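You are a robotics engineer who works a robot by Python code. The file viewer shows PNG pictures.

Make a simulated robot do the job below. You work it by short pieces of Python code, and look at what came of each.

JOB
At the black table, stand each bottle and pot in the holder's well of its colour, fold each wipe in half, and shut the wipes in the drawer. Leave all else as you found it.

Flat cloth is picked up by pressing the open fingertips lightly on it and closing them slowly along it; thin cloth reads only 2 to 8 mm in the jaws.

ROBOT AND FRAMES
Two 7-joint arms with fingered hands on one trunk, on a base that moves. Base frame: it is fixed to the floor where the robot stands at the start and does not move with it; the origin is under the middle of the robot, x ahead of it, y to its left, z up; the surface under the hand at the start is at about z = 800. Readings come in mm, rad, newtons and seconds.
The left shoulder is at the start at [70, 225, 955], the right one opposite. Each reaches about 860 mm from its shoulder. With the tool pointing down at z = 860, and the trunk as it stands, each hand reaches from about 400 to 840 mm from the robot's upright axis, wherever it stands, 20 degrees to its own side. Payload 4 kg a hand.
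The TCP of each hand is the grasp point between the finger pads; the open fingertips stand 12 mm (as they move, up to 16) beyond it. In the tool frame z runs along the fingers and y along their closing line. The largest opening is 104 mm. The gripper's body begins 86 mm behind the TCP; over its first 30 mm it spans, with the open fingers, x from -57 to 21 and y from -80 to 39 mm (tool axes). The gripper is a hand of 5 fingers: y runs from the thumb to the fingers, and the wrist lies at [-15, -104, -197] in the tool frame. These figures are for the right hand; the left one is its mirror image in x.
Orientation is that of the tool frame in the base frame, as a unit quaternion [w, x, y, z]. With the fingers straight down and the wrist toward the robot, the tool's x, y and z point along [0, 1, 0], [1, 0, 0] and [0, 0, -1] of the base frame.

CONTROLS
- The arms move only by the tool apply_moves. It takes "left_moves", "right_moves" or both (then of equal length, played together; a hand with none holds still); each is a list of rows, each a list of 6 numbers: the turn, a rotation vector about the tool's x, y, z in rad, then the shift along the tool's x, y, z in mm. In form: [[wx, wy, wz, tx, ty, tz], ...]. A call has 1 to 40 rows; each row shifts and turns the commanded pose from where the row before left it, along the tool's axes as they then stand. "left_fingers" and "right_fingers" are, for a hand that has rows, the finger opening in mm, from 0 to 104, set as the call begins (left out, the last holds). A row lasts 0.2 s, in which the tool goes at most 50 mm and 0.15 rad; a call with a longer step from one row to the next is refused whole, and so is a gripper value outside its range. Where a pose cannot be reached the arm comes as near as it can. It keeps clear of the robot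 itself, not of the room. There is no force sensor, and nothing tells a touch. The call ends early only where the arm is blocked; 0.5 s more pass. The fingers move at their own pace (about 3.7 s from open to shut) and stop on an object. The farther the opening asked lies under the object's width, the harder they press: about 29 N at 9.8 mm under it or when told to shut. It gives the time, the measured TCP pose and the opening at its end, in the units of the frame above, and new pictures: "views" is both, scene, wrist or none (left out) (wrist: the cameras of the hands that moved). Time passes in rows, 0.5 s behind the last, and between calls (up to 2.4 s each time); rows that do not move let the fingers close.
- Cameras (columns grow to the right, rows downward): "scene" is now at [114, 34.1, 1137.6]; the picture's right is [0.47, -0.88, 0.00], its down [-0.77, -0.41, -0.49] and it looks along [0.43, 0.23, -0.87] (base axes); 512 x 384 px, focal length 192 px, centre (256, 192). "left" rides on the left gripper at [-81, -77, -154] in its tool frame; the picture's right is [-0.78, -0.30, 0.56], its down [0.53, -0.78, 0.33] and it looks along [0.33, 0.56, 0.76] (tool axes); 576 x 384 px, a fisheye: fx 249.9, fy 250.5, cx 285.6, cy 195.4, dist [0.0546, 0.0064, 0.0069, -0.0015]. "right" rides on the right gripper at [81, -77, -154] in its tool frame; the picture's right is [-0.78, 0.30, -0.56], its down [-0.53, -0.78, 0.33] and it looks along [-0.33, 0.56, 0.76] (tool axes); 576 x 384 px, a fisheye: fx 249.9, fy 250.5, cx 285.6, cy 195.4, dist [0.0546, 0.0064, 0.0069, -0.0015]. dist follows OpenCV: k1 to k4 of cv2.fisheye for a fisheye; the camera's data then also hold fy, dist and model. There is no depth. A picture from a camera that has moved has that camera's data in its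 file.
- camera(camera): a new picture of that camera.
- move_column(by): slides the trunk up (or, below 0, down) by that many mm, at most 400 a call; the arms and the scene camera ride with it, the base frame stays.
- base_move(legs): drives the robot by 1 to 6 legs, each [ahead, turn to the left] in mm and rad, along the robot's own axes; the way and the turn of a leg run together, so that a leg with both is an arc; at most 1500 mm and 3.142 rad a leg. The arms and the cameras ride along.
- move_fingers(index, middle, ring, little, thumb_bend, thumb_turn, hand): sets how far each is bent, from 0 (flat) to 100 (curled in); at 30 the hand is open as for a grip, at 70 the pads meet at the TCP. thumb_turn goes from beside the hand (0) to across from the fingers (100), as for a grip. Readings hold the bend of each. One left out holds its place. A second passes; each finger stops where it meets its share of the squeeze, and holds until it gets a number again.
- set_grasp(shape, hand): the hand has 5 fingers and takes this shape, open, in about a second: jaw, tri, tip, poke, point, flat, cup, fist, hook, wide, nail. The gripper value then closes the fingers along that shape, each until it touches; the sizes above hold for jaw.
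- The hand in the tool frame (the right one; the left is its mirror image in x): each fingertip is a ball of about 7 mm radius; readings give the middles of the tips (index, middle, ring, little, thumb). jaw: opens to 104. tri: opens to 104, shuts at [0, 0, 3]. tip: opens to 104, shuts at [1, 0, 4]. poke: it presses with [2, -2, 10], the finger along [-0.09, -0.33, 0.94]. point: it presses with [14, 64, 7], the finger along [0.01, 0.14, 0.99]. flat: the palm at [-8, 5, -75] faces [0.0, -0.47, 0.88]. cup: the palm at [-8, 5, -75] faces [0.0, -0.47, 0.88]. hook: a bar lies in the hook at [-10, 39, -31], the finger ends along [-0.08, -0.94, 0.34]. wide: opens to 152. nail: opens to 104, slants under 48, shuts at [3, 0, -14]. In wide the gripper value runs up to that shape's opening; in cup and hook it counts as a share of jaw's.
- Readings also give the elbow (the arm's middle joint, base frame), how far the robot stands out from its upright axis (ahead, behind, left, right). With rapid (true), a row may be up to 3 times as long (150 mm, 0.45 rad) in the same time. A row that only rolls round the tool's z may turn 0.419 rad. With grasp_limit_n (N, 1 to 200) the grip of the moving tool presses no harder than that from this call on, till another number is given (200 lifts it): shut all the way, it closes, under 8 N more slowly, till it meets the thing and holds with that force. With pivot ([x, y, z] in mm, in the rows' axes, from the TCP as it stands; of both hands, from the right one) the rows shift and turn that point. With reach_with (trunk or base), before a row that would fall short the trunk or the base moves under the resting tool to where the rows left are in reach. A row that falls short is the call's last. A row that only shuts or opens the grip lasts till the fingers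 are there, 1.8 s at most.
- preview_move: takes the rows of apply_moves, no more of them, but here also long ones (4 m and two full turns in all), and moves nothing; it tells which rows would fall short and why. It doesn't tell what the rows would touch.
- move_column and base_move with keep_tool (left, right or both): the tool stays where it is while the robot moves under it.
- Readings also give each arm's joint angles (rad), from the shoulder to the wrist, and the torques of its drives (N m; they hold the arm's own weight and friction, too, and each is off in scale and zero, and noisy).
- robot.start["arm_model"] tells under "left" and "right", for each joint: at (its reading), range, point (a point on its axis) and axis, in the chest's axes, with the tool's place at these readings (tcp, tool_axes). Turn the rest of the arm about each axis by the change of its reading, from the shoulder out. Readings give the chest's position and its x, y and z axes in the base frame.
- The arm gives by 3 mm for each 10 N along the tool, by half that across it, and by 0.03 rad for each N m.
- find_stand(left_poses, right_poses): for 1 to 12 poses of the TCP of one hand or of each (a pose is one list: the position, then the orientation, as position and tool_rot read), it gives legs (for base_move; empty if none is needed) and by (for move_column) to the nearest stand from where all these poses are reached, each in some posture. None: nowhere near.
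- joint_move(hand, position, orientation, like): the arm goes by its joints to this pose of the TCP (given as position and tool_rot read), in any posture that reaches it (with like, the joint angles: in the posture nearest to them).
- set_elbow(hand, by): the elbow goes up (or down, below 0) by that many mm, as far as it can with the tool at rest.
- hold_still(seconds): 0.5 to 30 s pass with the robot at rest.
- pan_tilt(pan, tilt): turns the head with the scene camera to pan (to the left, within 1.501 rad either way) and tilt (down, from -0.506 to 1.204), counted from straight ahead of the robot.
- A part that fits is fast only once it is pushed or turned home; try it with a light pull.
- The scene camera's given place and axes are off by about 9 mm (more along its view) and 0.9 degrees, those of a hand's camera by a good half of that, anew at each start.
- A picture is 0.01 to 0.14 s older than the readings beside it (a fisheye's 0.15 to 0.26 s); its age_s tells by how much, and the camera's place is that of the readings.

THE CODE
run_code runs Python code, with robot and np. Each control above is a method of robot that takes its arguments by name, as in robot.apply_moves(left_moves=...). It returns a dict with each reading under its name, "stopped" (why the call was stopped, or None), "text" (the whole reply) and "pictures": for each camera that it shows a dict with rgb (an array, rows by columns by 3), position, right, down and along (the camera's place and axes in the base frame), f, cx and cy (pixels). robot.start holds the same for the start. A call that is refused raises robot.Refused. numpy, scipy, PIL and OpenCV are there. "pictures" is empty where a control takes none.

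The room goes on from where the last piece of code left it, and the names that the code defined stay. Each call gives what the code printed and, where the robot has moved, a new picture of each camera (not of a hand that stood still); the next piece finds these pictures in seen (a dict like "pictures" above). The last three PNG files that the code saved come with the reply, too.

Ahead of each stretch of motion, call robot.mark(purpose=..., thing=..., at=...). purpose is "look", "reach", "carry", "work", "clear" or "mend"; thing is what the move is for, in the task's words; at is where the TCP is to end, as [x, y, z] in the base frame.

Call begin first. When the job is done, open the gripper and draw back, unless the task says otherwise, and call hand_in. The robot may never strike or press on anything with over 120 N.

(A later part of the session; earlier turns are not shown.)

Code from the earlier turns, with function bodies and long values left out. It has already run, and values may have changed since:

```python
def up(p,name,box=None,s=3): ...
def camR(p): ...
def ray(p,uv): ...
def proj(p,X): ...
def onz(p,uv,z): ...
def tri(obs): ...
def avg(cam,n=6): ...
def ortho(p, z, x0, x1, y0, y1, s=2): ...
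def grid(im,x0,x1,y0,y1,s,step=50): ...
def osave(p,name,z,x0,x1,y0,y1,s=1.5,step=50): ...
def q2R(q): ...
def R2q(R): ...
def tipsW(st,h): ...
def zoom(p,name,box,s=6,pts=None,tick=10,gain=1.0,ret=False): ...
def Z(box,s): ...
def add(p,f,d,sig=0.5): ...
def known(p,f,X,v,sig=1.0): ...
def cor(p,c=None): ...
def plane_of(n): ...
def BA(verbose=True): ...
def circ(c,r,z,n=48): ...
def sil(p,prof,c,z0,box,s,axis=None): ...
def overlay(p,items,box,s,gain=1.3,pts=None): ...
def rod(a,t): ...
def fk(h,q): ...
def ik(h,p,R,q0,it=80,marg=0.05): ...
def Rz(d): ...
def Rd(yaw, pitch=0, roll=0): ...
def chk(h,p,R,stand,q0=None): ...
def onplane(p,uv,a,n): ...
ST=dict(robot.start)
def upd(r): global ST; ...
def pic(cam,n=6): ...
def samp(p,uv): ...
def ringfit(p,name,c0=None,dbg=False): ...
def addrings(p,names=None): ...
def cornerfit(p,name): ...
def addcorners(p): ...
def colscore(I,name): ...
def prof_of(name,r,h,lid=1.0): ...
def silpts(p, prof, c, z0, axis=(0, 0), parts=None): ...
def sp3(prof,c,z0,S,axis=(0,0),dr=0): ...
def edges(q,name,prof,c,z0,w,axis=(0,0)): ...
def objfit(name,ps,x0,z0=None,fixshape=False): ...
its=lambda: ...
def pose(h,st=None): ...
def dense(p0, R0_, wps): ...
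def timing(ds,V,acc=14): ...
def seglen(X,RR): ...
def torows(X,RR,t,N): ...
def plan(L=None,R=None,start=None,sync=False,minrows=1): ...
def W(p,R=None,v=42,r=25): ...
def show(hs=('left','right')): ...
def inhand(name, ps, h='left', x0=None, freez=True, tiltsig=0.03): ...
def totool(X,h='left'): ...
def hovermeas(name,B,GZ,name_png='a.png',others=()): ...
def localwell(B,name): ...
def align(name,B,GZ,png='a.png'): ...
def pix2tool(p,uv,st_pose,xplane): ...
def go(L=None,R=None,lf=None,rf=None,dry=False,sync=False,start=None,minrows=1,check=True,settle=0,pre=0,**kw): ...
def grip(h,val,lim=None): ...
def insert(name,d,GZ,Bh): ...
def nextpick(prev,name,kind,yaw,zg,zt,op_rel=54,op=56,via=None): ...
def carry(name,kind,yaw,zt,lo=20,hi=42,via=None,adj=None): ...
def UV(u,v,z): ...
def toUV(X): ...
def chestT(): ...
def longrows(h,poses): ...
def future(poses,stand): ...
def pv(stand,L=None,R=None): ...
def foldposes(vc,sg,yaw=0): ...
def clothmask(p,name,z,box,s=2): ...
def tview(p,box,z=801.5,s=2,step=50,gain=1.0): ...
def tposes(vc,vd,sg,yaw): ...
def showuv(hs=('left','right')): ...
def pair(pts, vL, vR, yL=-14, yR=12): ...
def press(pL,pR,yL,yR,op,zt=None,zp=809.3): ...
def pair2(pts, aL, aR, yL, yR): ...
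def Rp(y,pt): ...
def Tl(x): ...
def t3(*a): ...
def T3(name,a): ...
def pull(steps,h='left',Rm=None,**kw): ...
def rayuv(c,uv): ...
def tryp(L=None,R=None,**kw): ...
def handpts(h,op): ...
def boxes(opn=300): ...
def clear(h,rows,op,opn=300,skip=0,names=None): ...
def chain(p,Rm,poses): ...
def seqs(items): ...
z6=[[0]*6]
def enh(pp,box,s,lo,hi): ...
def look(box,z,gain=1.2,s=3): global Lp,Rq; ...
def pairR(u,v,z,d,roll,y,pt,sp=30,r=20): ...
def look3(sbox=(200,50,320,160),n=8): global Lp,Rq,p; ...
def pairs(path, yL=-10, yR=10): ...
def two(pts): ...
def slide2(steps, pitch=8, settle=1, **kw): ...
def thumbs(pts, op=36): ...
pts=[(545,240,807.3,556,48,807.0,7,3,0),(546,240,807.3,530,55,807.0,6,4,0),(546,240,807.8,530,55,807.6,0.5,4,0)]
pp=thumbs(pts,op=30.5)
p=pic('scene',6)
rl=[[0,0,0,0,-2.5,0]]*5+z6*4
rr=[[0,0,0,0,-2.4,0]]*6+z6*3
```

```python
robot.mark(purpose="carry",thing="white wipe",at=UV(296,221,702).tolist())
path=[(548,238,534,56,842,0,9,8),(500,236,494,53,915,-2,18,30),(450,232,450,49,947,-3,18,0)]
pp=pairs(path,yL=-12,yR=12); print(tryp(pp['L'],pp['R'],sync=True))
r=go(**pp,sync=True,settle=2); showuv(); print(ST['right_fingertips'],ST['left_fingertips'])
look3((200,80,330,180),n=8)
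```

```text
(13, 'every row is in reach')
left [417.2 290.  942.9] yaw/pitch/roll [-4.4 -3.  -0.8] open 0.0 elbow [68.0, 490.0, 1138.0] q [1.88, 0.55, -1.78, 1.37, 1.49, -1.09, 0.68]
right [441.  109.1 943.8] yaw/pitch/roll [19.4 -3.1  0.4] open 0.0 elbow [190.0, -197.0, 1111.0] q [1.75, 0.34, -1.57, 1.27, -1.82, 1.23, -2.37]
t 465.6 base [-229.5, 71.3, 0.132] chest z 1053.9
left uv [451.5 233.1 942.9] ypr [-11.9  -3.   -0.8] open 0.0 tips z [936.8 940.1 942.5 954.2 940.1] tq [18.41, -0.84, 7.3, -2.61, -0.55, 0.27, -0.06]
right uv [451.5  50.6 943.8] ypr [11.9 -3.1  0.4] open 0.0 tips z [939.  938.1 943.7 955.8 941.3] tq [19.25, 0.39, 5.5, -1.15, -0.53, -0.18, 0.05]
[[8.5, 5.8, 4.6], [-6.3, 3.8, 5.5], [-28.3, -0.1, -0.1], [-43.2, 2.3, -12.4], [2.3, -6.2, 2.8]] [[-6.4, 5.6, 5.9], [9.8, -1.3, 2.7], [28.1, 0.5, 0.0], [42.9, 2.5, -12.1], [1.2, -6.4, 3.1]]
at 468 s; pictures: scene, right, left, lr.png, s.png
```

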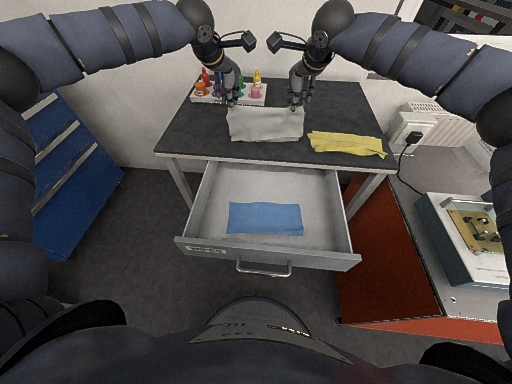

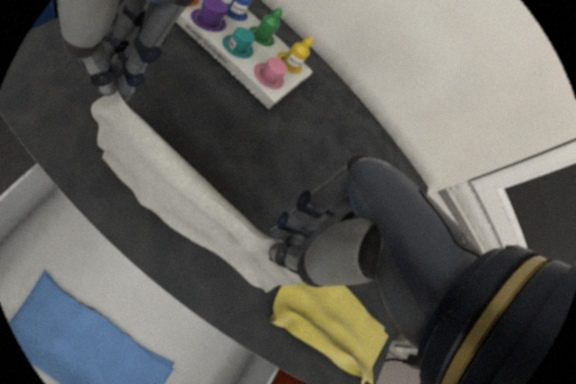

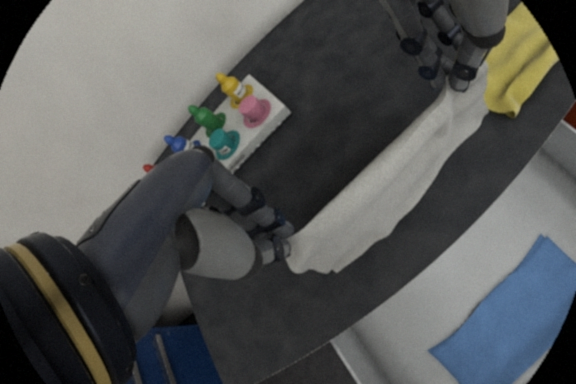

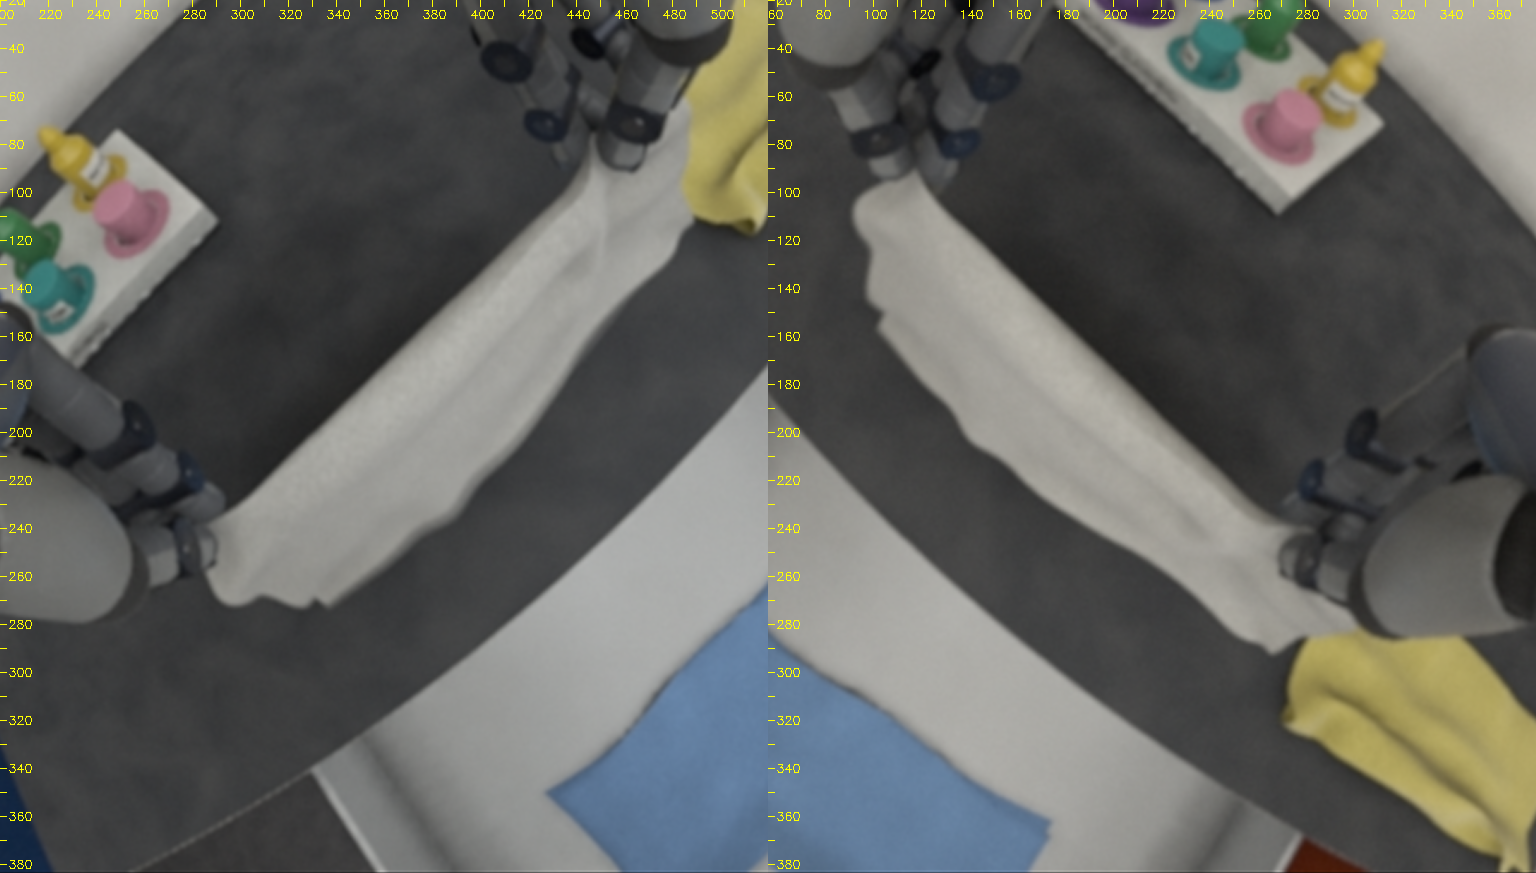

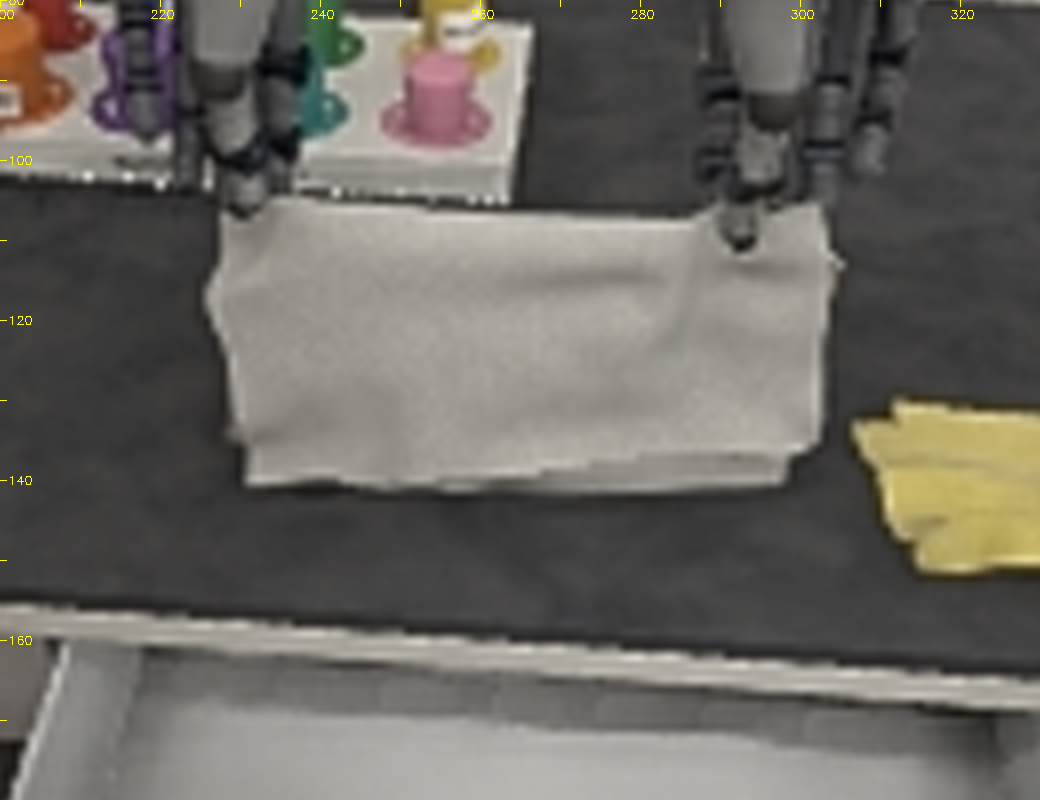

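```python
path=[(400,229,400,46,944,-4,24,30),(260,222,260,39,905,-8,26,50),(178,220,178,37,824,-12,16,8),(204,220,204,37,797,-12,12,15),(244,220,244,37,748,-11,13,20),(270,220,270,37,717,-10,11,12),(292,220,292,37,702,-8,8,0)]
pp=pairs(path,yL=-12,yR=12); print(tryp(pp['L'],pp['R'],sync=True))
pl=plan(pp['L'],pp['R'],None,True,1)
for h in pl: print(clear(h,pl[h][0],0),clear(h,pl[h][0],36))
r=go(**pp,sync=True,settle=2); showuv(); print(ST['right_fingertips'],ST['left_fingertips'])
look((130,380,-60,330),681,gain=1.3)
p=pic('scene',6); zoom(p,'s.png',(190,170,330,260),s=8,gain=1.1)
```

```text
(31, 'every row is in reach')
{'floor': (15.1, 30, [28.0, 8.0, 4.0]), 'table': (21.1, 30, [45.0, 28.0, -90.0])} {'floor': (12.7, 30, [28.0, 26.0, 4.0]), 'table': (21.1, 30, [45.0, 28.0, -90.0])}
{'floor': (15.1, 30, [-28.0, 8.0, 4.0]), 'table': (21.1, 30, [-45.0, 28.0, -90.0])} {'floor': (12.7, 30, [-28.0, 26.0, 4.0]), 'table': (21.1, 30, [-45.0, 28.0, -90.0])}
left [260.  256.7 702.8] yaw/pitch/roll [-4.8 -7.7 -1.8] open 0.0 elbow [49.0, 529.0, 1047.0] q [1.58, 0.69, -2.05, 1.92, 0.86, -0.92, 1.36]
right [283.8  74.6 702. ] yaw/pitch/roll [19.7 -7.7  1.9] open 0.0 elbow [172.0, -266.0, 998.0] q [1.4, 0.55, -1.81, 1.86, -2.32, 1.1, -1.8]
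t 477.1 base [-229.5, 71.3, 0.132] chest z 1052.7
left uv [291.3 220.6 702.8] ypr [-12.3  -7.7  -1.8] open 0.0 tips z [696.4 700.  701.9 713.1 700.2] tq [14.82, 0.37, 6.48, -0.17, -0.67, -0.23, 0.01]
right uv [291.1  36.9 702. ] ypr [12.2 -7.7  1.9] open 0.0 tips z [697.  695.8 701.2 712.5 700.1] tq [15.64, 0.42, 5.8, 0.67, -0.58, 0.05, 0.1]
[[8.5, 5.8, 4.6], [-6.3, 3.8, 5.5], [-28.3, -0.1, -0.1], [-43.2, 2.3, -12.4], [2.3, -6.2, 2.8]] [[-6.4, 5.6, 5.9], [9.8, -1.3, 2.7], [28.1, 0.5, 0.0], [42.9, 2.5, -12.1], [1.1, -4.3, 3.2]]
at 477 s; pictures: scene, right, left, t.png, lr.png, s.png
```

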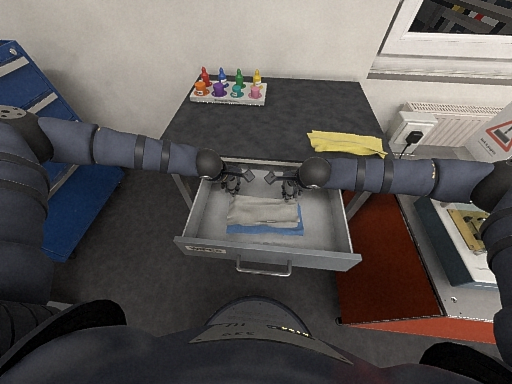

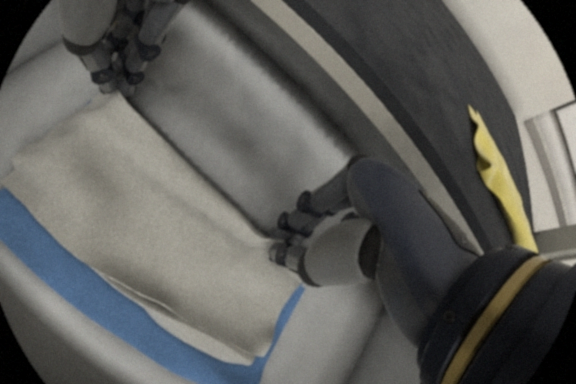

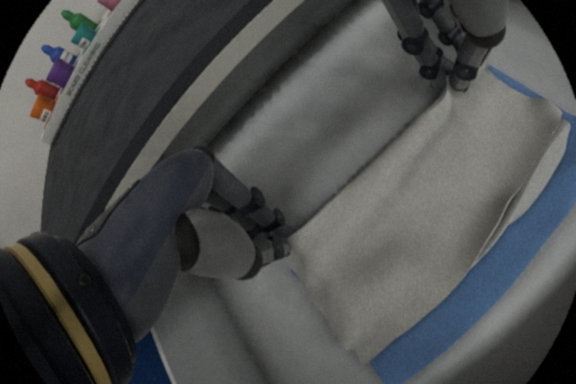

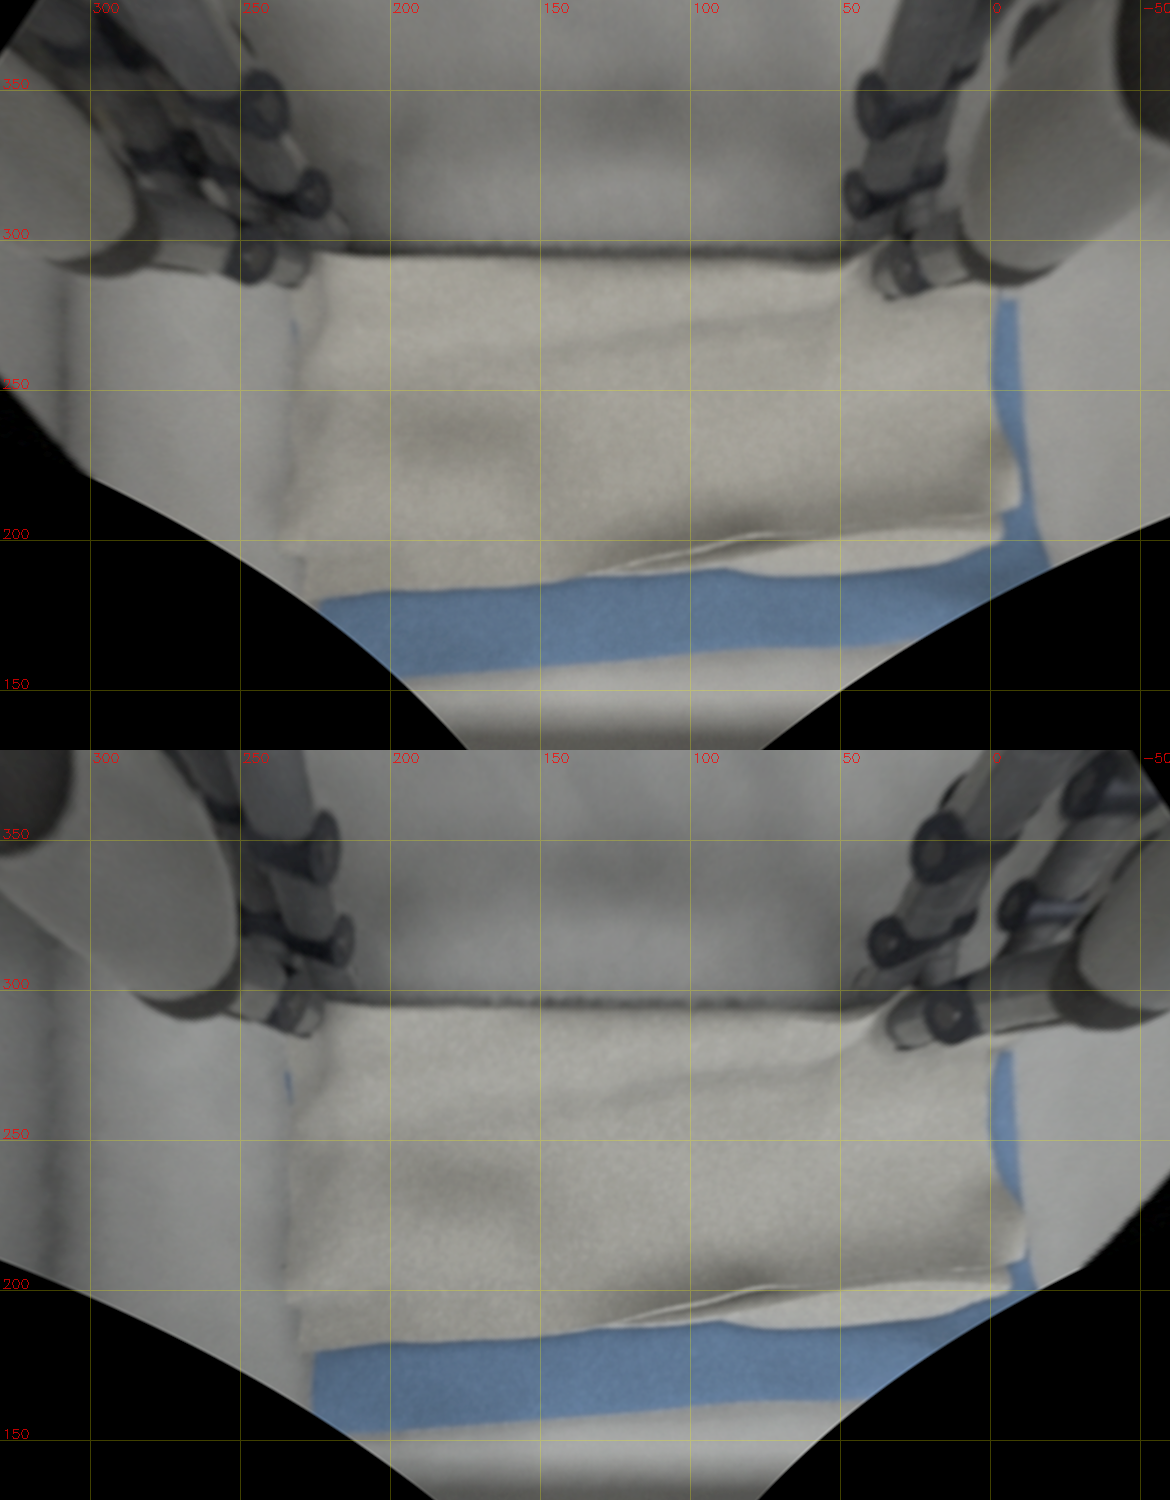

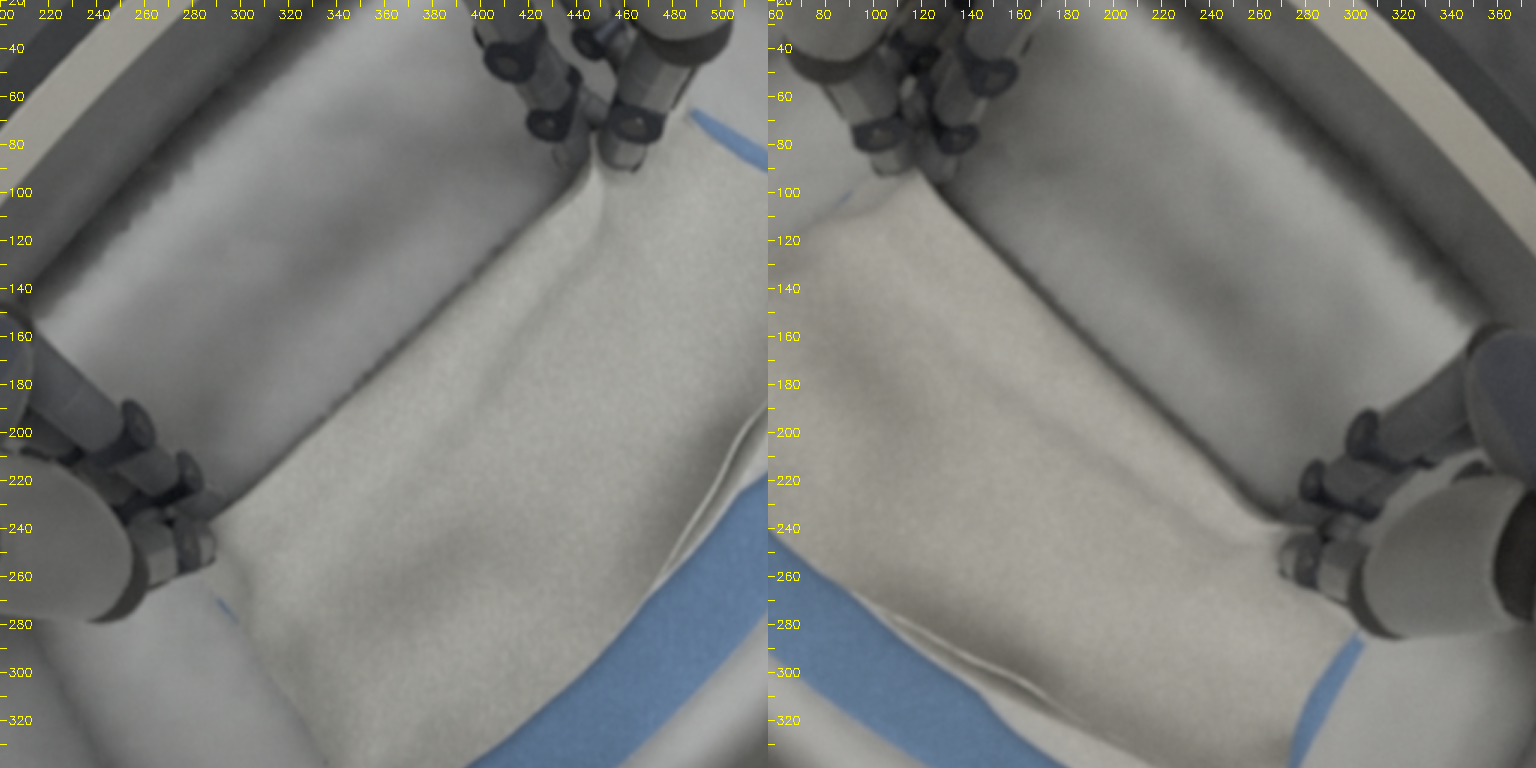

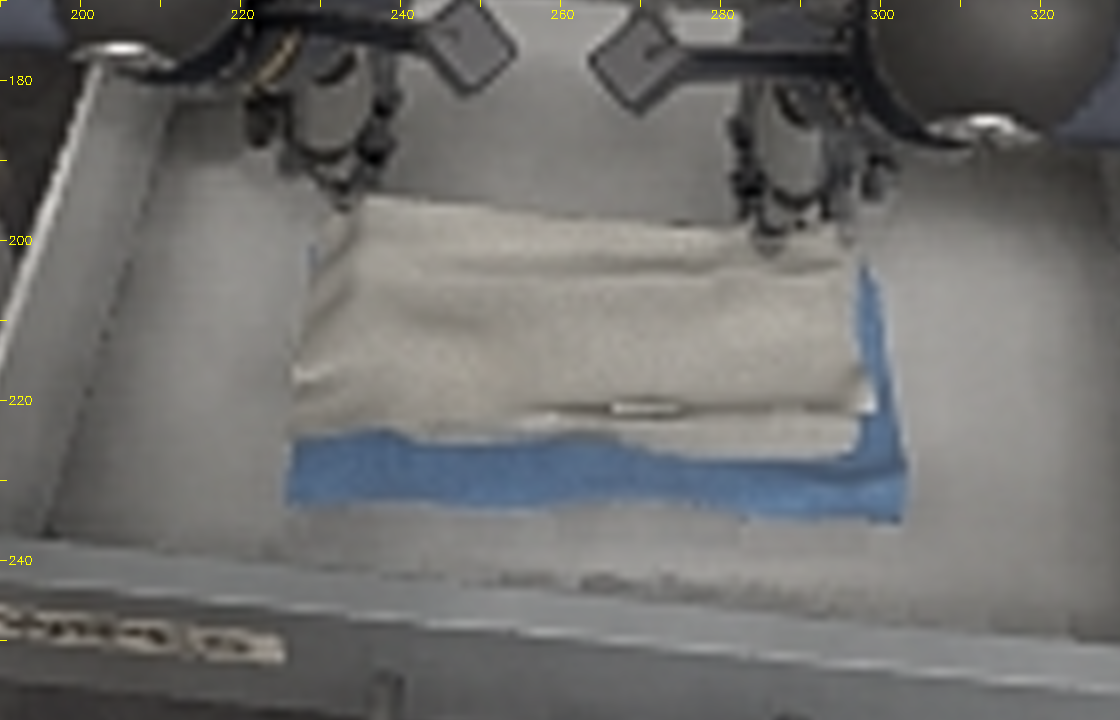

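```python
Lp=pic('left',14); Rq=pic('right',14); p=pic('scene',14)
zoom(Rq,'h1.png',(70,250,290,384),s=6,gain=1.0)
zoom(Lp,'h2.png',(440,80,576,290),s=5,gain=1.2)
zoom(p,'h3.png',(220,190,310,240),s=14,gain=1.0)
```

```text
at 477 s; pictures: h1.png, h2.png, h3.png
```

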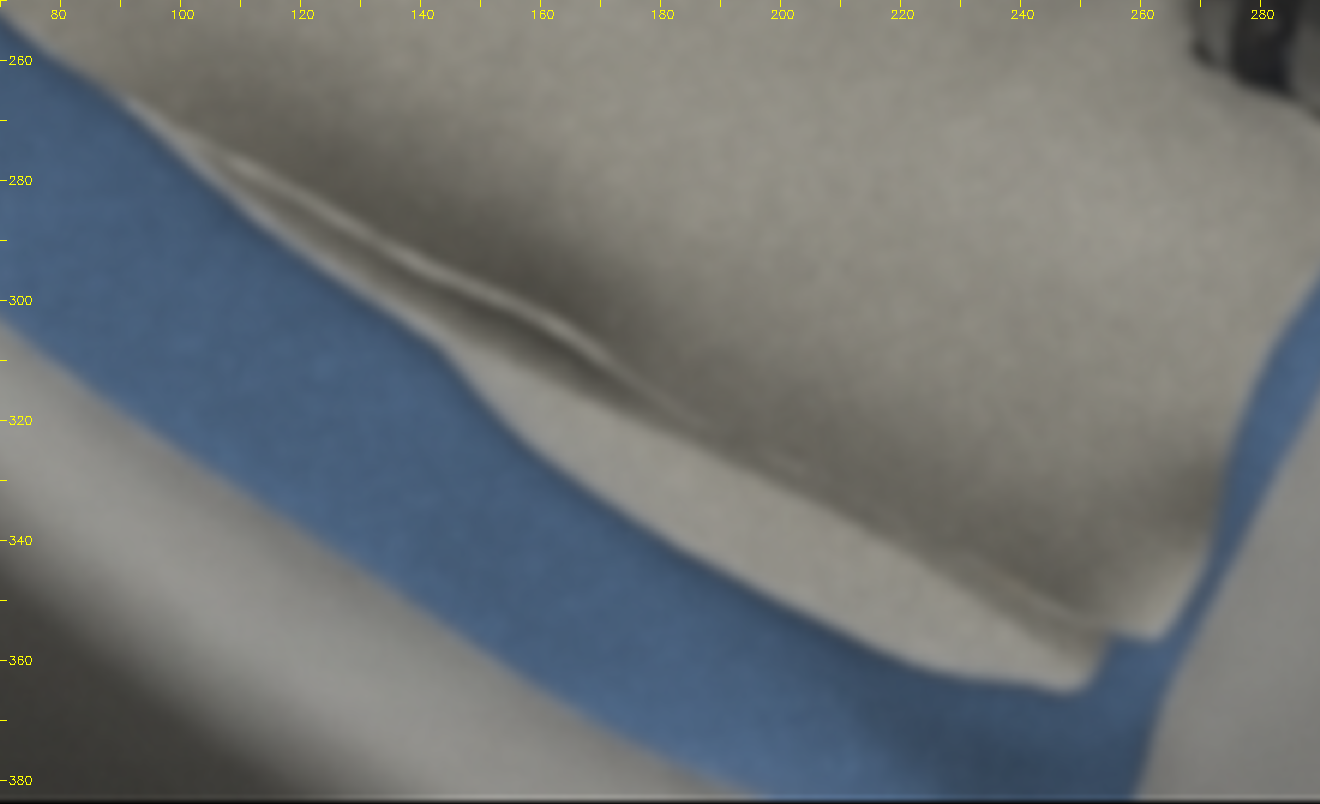

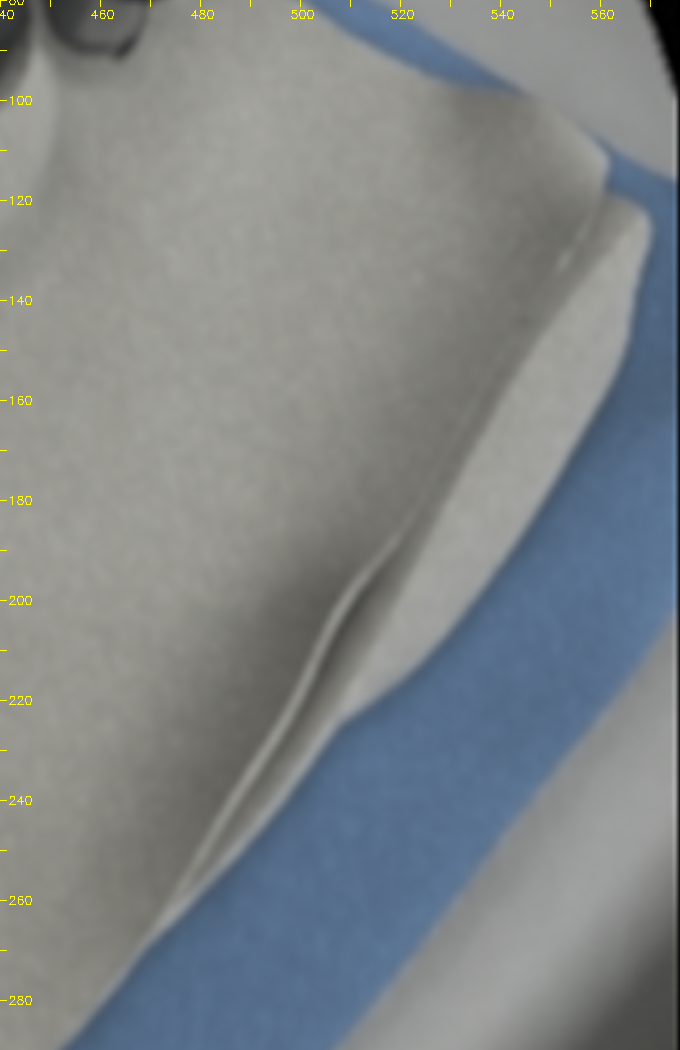

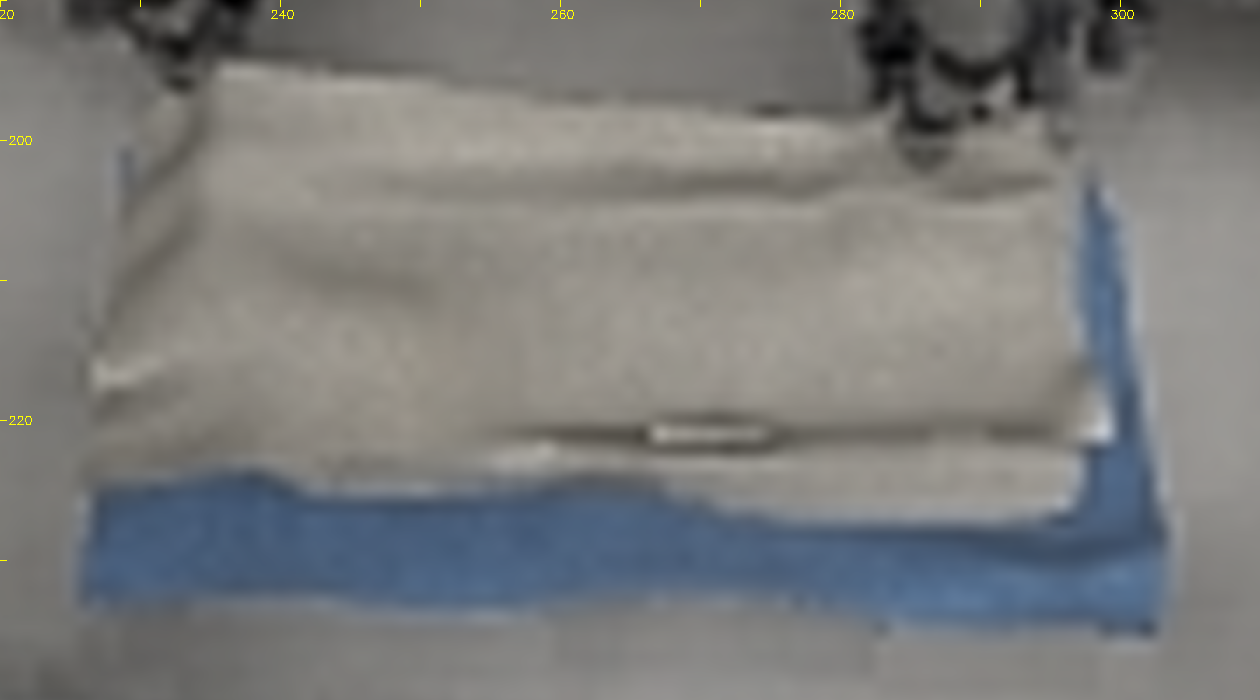

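```python
path=[(307,217,307,40,701,-1,3.5,3),(312,216,312,41,704,4,4,4),(298,218,298,38,760,4,12,0)]
pp=pairs(path,yL=-12,yR=12); print(tryp(pp['L'],pp['R'],sync=True))
pl=plan(pp['L'],pp['R'],None,True,1)
for h in pl: print(clear(h,pl[h][0],32))
robot.mark(purpose="clear",thing="white wipe",at=UV(298,218,760).tolist())
r=go(**pp,sync=True,settle=2,lf=32,rf=32); showuv()
look((130,380,-60,330),683,gain=1.3)
p=pic('scene',8); zoom(p,'s.png',(210,175,320,245),s=11,gain=1.0)
```

```text
(24, 'every row is in reach')
{'floor': (13.9, 0, [28.0, 24.0, 4.0]), 'table': (2.7, 19, [45.0, 48.0, -50.0])}
{'floor': (13.1, 0, [-28.0, 24.0, 4.0]), 'table': (2.7, 19, [-45.0, 48.0, -50.0])}
left [266.9 255.8 759.7] yaw/pitch/roll [-4.6  3.8  1.1] open 31.0 elbow [35.0, 543.0, 1059.0] q [1.62, 0.76, -1.99, 2.09, 0.64, -1.05, 1.48]
right [290.3  77.  759.9] yaw/pitch/roll [19.5  3.4 -1.1] open 33.3 elbow [172.0, -275.0, 1021.0] q [1.47, 0.58, -1.8, 2.02, -2.5, 1.22, -1.68]
t 482.4 base [-229.5, 71.3, 0.132] chest z 1055.0
left uv [298.  218.8 759.7] ypr [-12.1   3.8   1.1] open 31.0 tips z [756.6 757.2 761.7 774.2 755.7] tq [14.86, -0.7, 7.18, 0.1, -0.69, 0.14, 0.01]
right uv [297.9  38.4 759.9] ypr [12.   3.4 -1.1] open 33.3 tips z [757.6 757.3 761.3 774.4 755.3] tq [15.7, -0.29, 6.08, 1.49, -0.67, -0.15, 0.14]
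at 482 s; pictures: scene, right, left, t.png, lr.png, s.png
```

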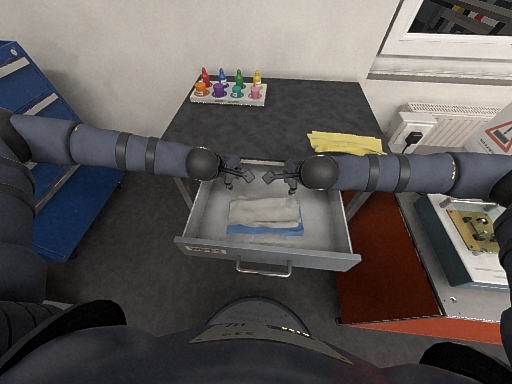

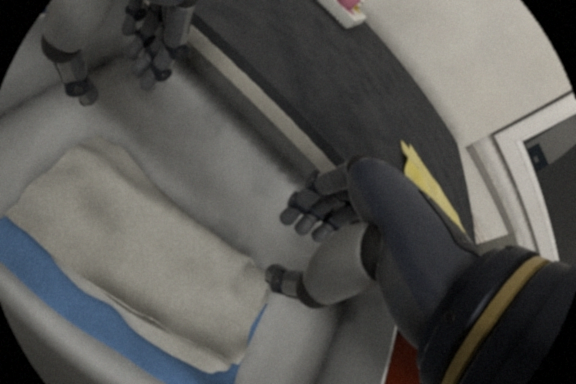

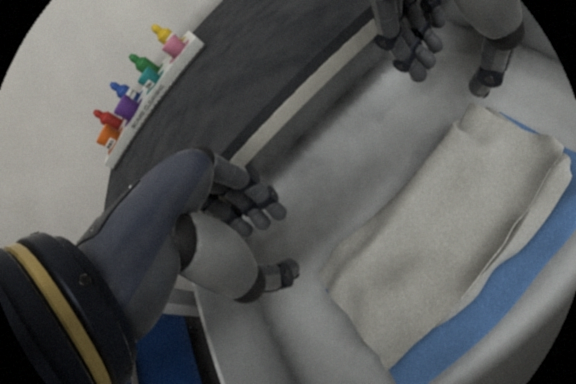

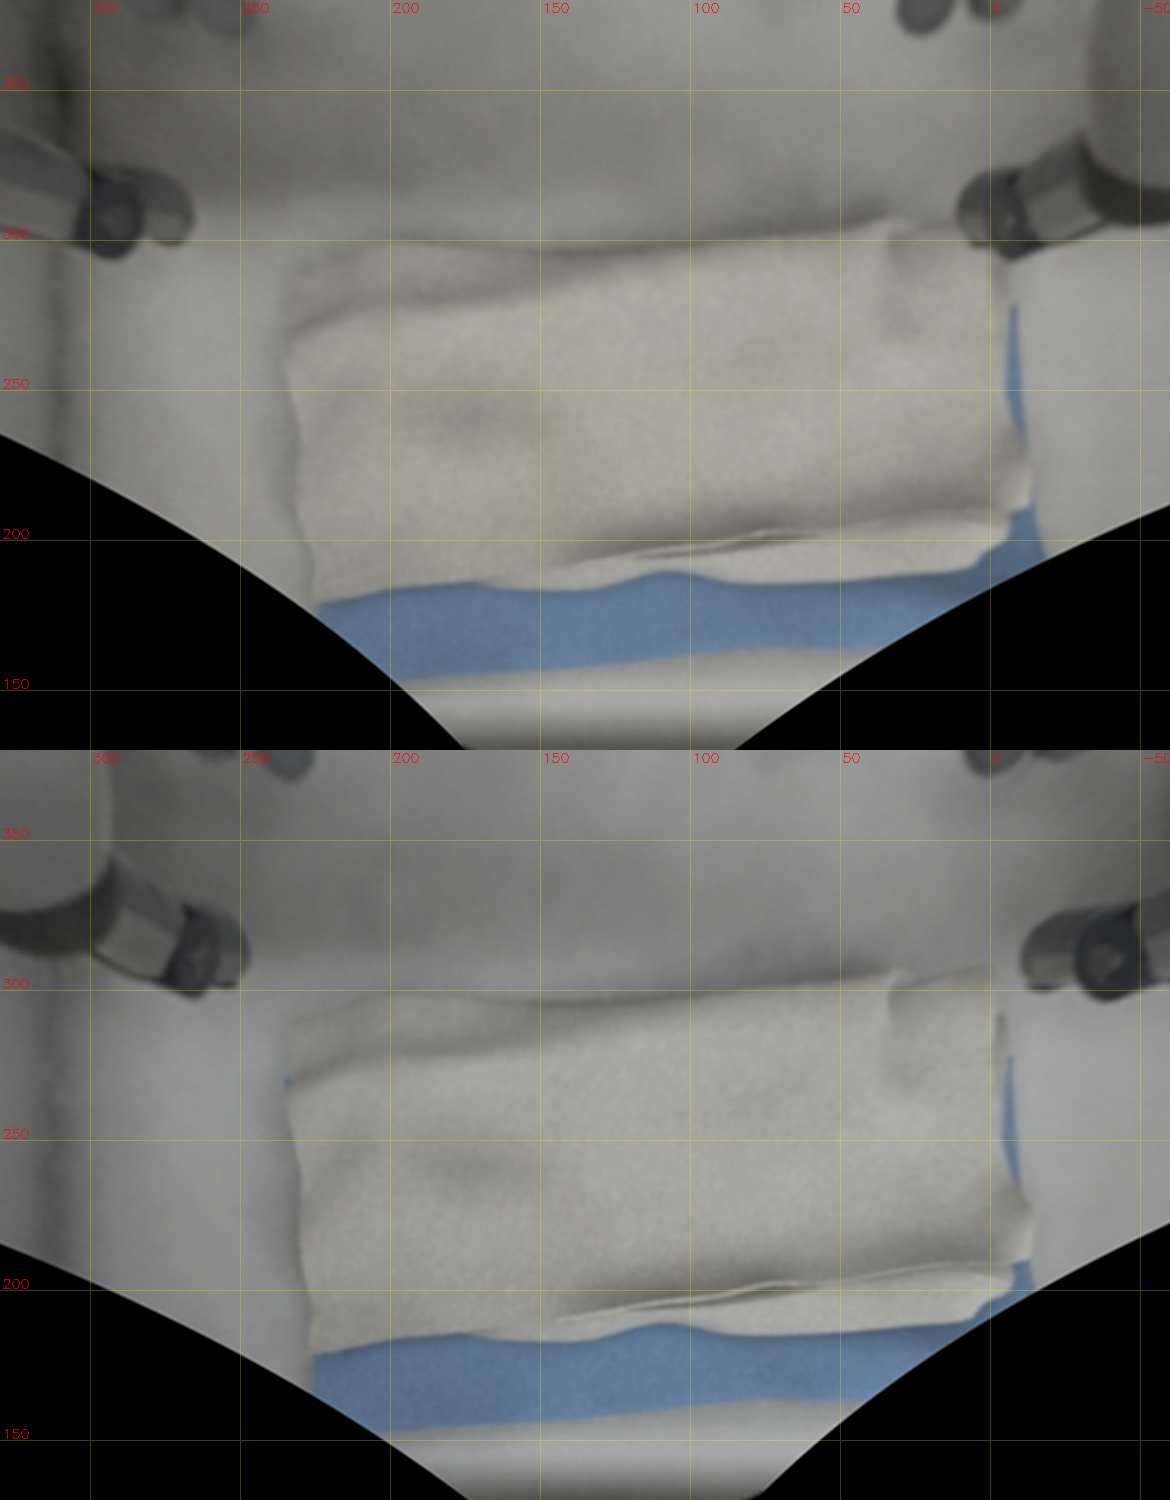

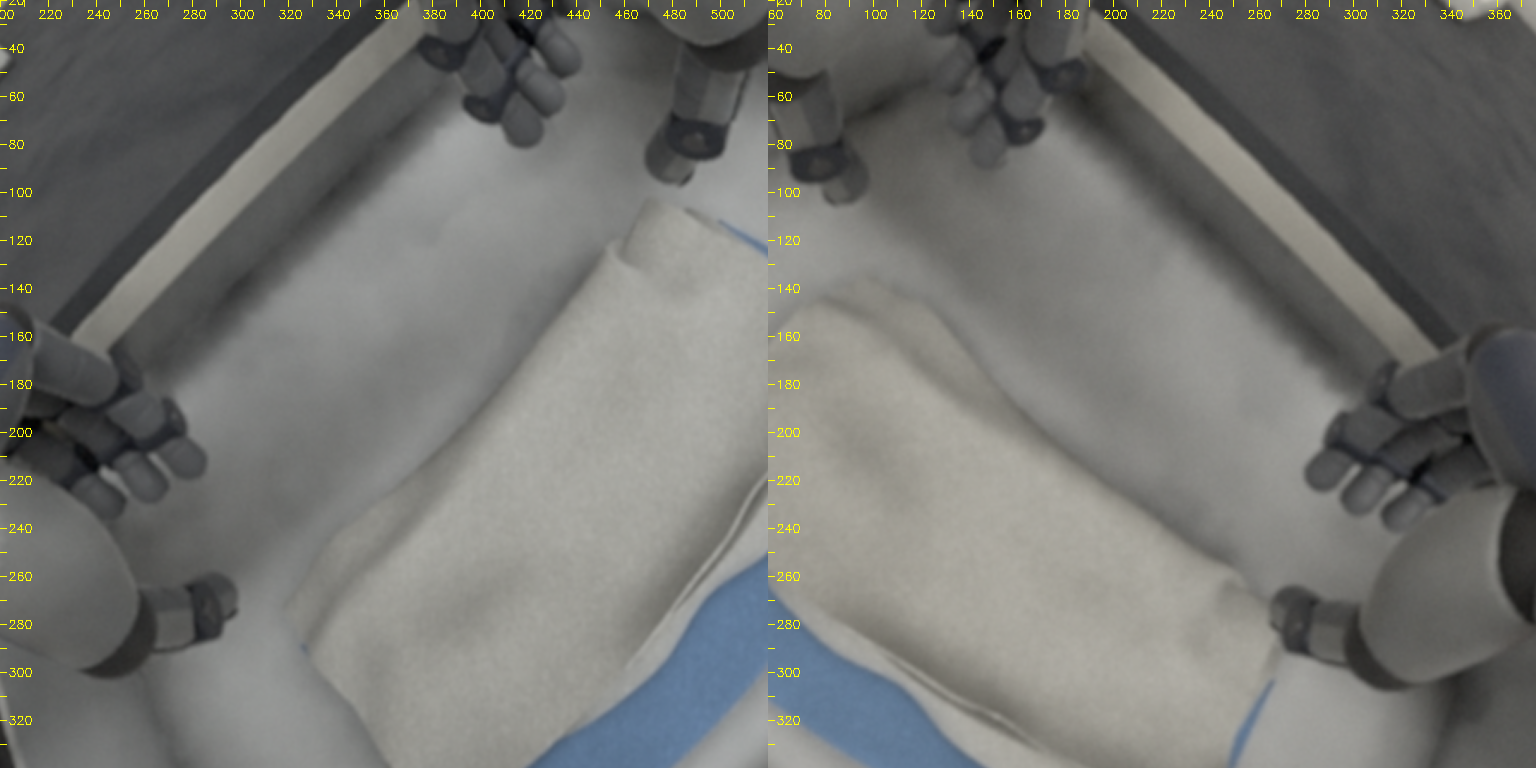

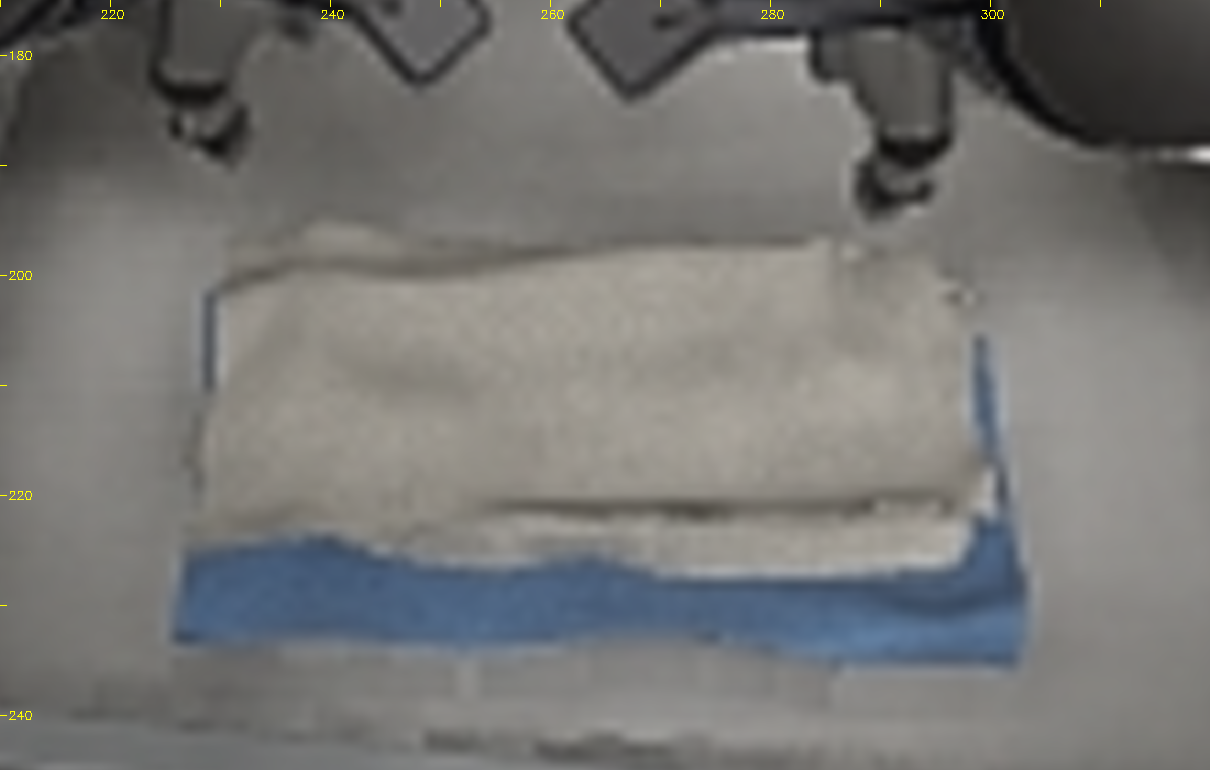

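```python
path=[(282,205,282,20,815,4,24,25),(330,110,330,-78,866,3,34,50),(478,-60,478,-250,856,3,30,0)]
pp=pairs(path); print(tryp(pp['L'],pp['R'],sync=True))
pl=plan(pp['L'],pp['R'],None,True,1)
cl=[clear(h,pl[h][0],32) for h in pl]; print(cl)
```

```text
(16, 'every row is in reach')
[{'table': (24.0, 0, [45.0, 48.0, -50.0])}, {'table': (23.7, 0, [-45.0, 48.0, -50.0])}]
at 482 s; pictures: scene
```

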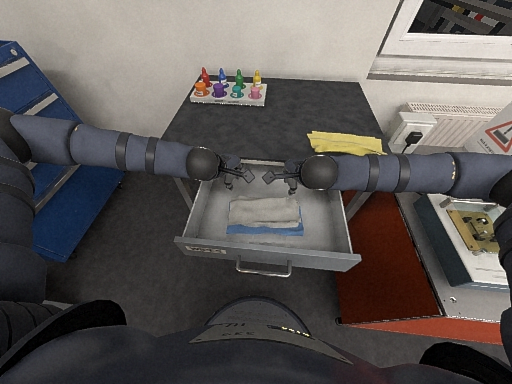

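```python
robot.mark(purpose="reach",thing="yellow wipe",at=UV(478,-60,856).tolist())
r=go(**pp,sync=True,settle=2); showuv()
look((380,590,-330,20),803,gain=1.0)
p=pic('scene',8); zoom(p,'s.png',(210,175,320,245),s=11,gain=1.0)
```

```text
left [482.3   2.2 855.6] yaw/pitch/roll [-2.3  2.9  0.4] open 31.0 elbow [133.0, 223.0, 1055.0] q [1.57, -0.3, -1.62, 0.6, 1.09, -1.06, 0.88]
right [ 506.5 -186.3  855.4] yaw/pitch/roll [17.4  3.2 -0.5] open 33.3 elbow [119.0, -363.0, 1062.0] q [1.61, 0.9, -1.66, 1.27, -1.7, 0.84, -2.88]
t 486.4 base [-229.5, 71.3, 0.132] chest z 1054.4
left uv [478.5 -60.8 855.6] ypr [-9.8  2.9  0.4] open 31.0 tips z [852.2 852.5 856.8 869.2 852. ] tq [20.07, 0.05, 4.11, -0.37, -0.71, 0.56, 0.08]
right uv [ 477.8 -250.8  855.4] ypr [ 9.9  3.2 -0.5] open 33.3 tips z [853.1 852.6 856.4 869.3 850.9] tq [18.05, -0.08, 6.66, 0.32, -0.16, -0.84, 0.17]
at 486 s; pictures: scene, right, left, t.png, lr.png, s.png
```

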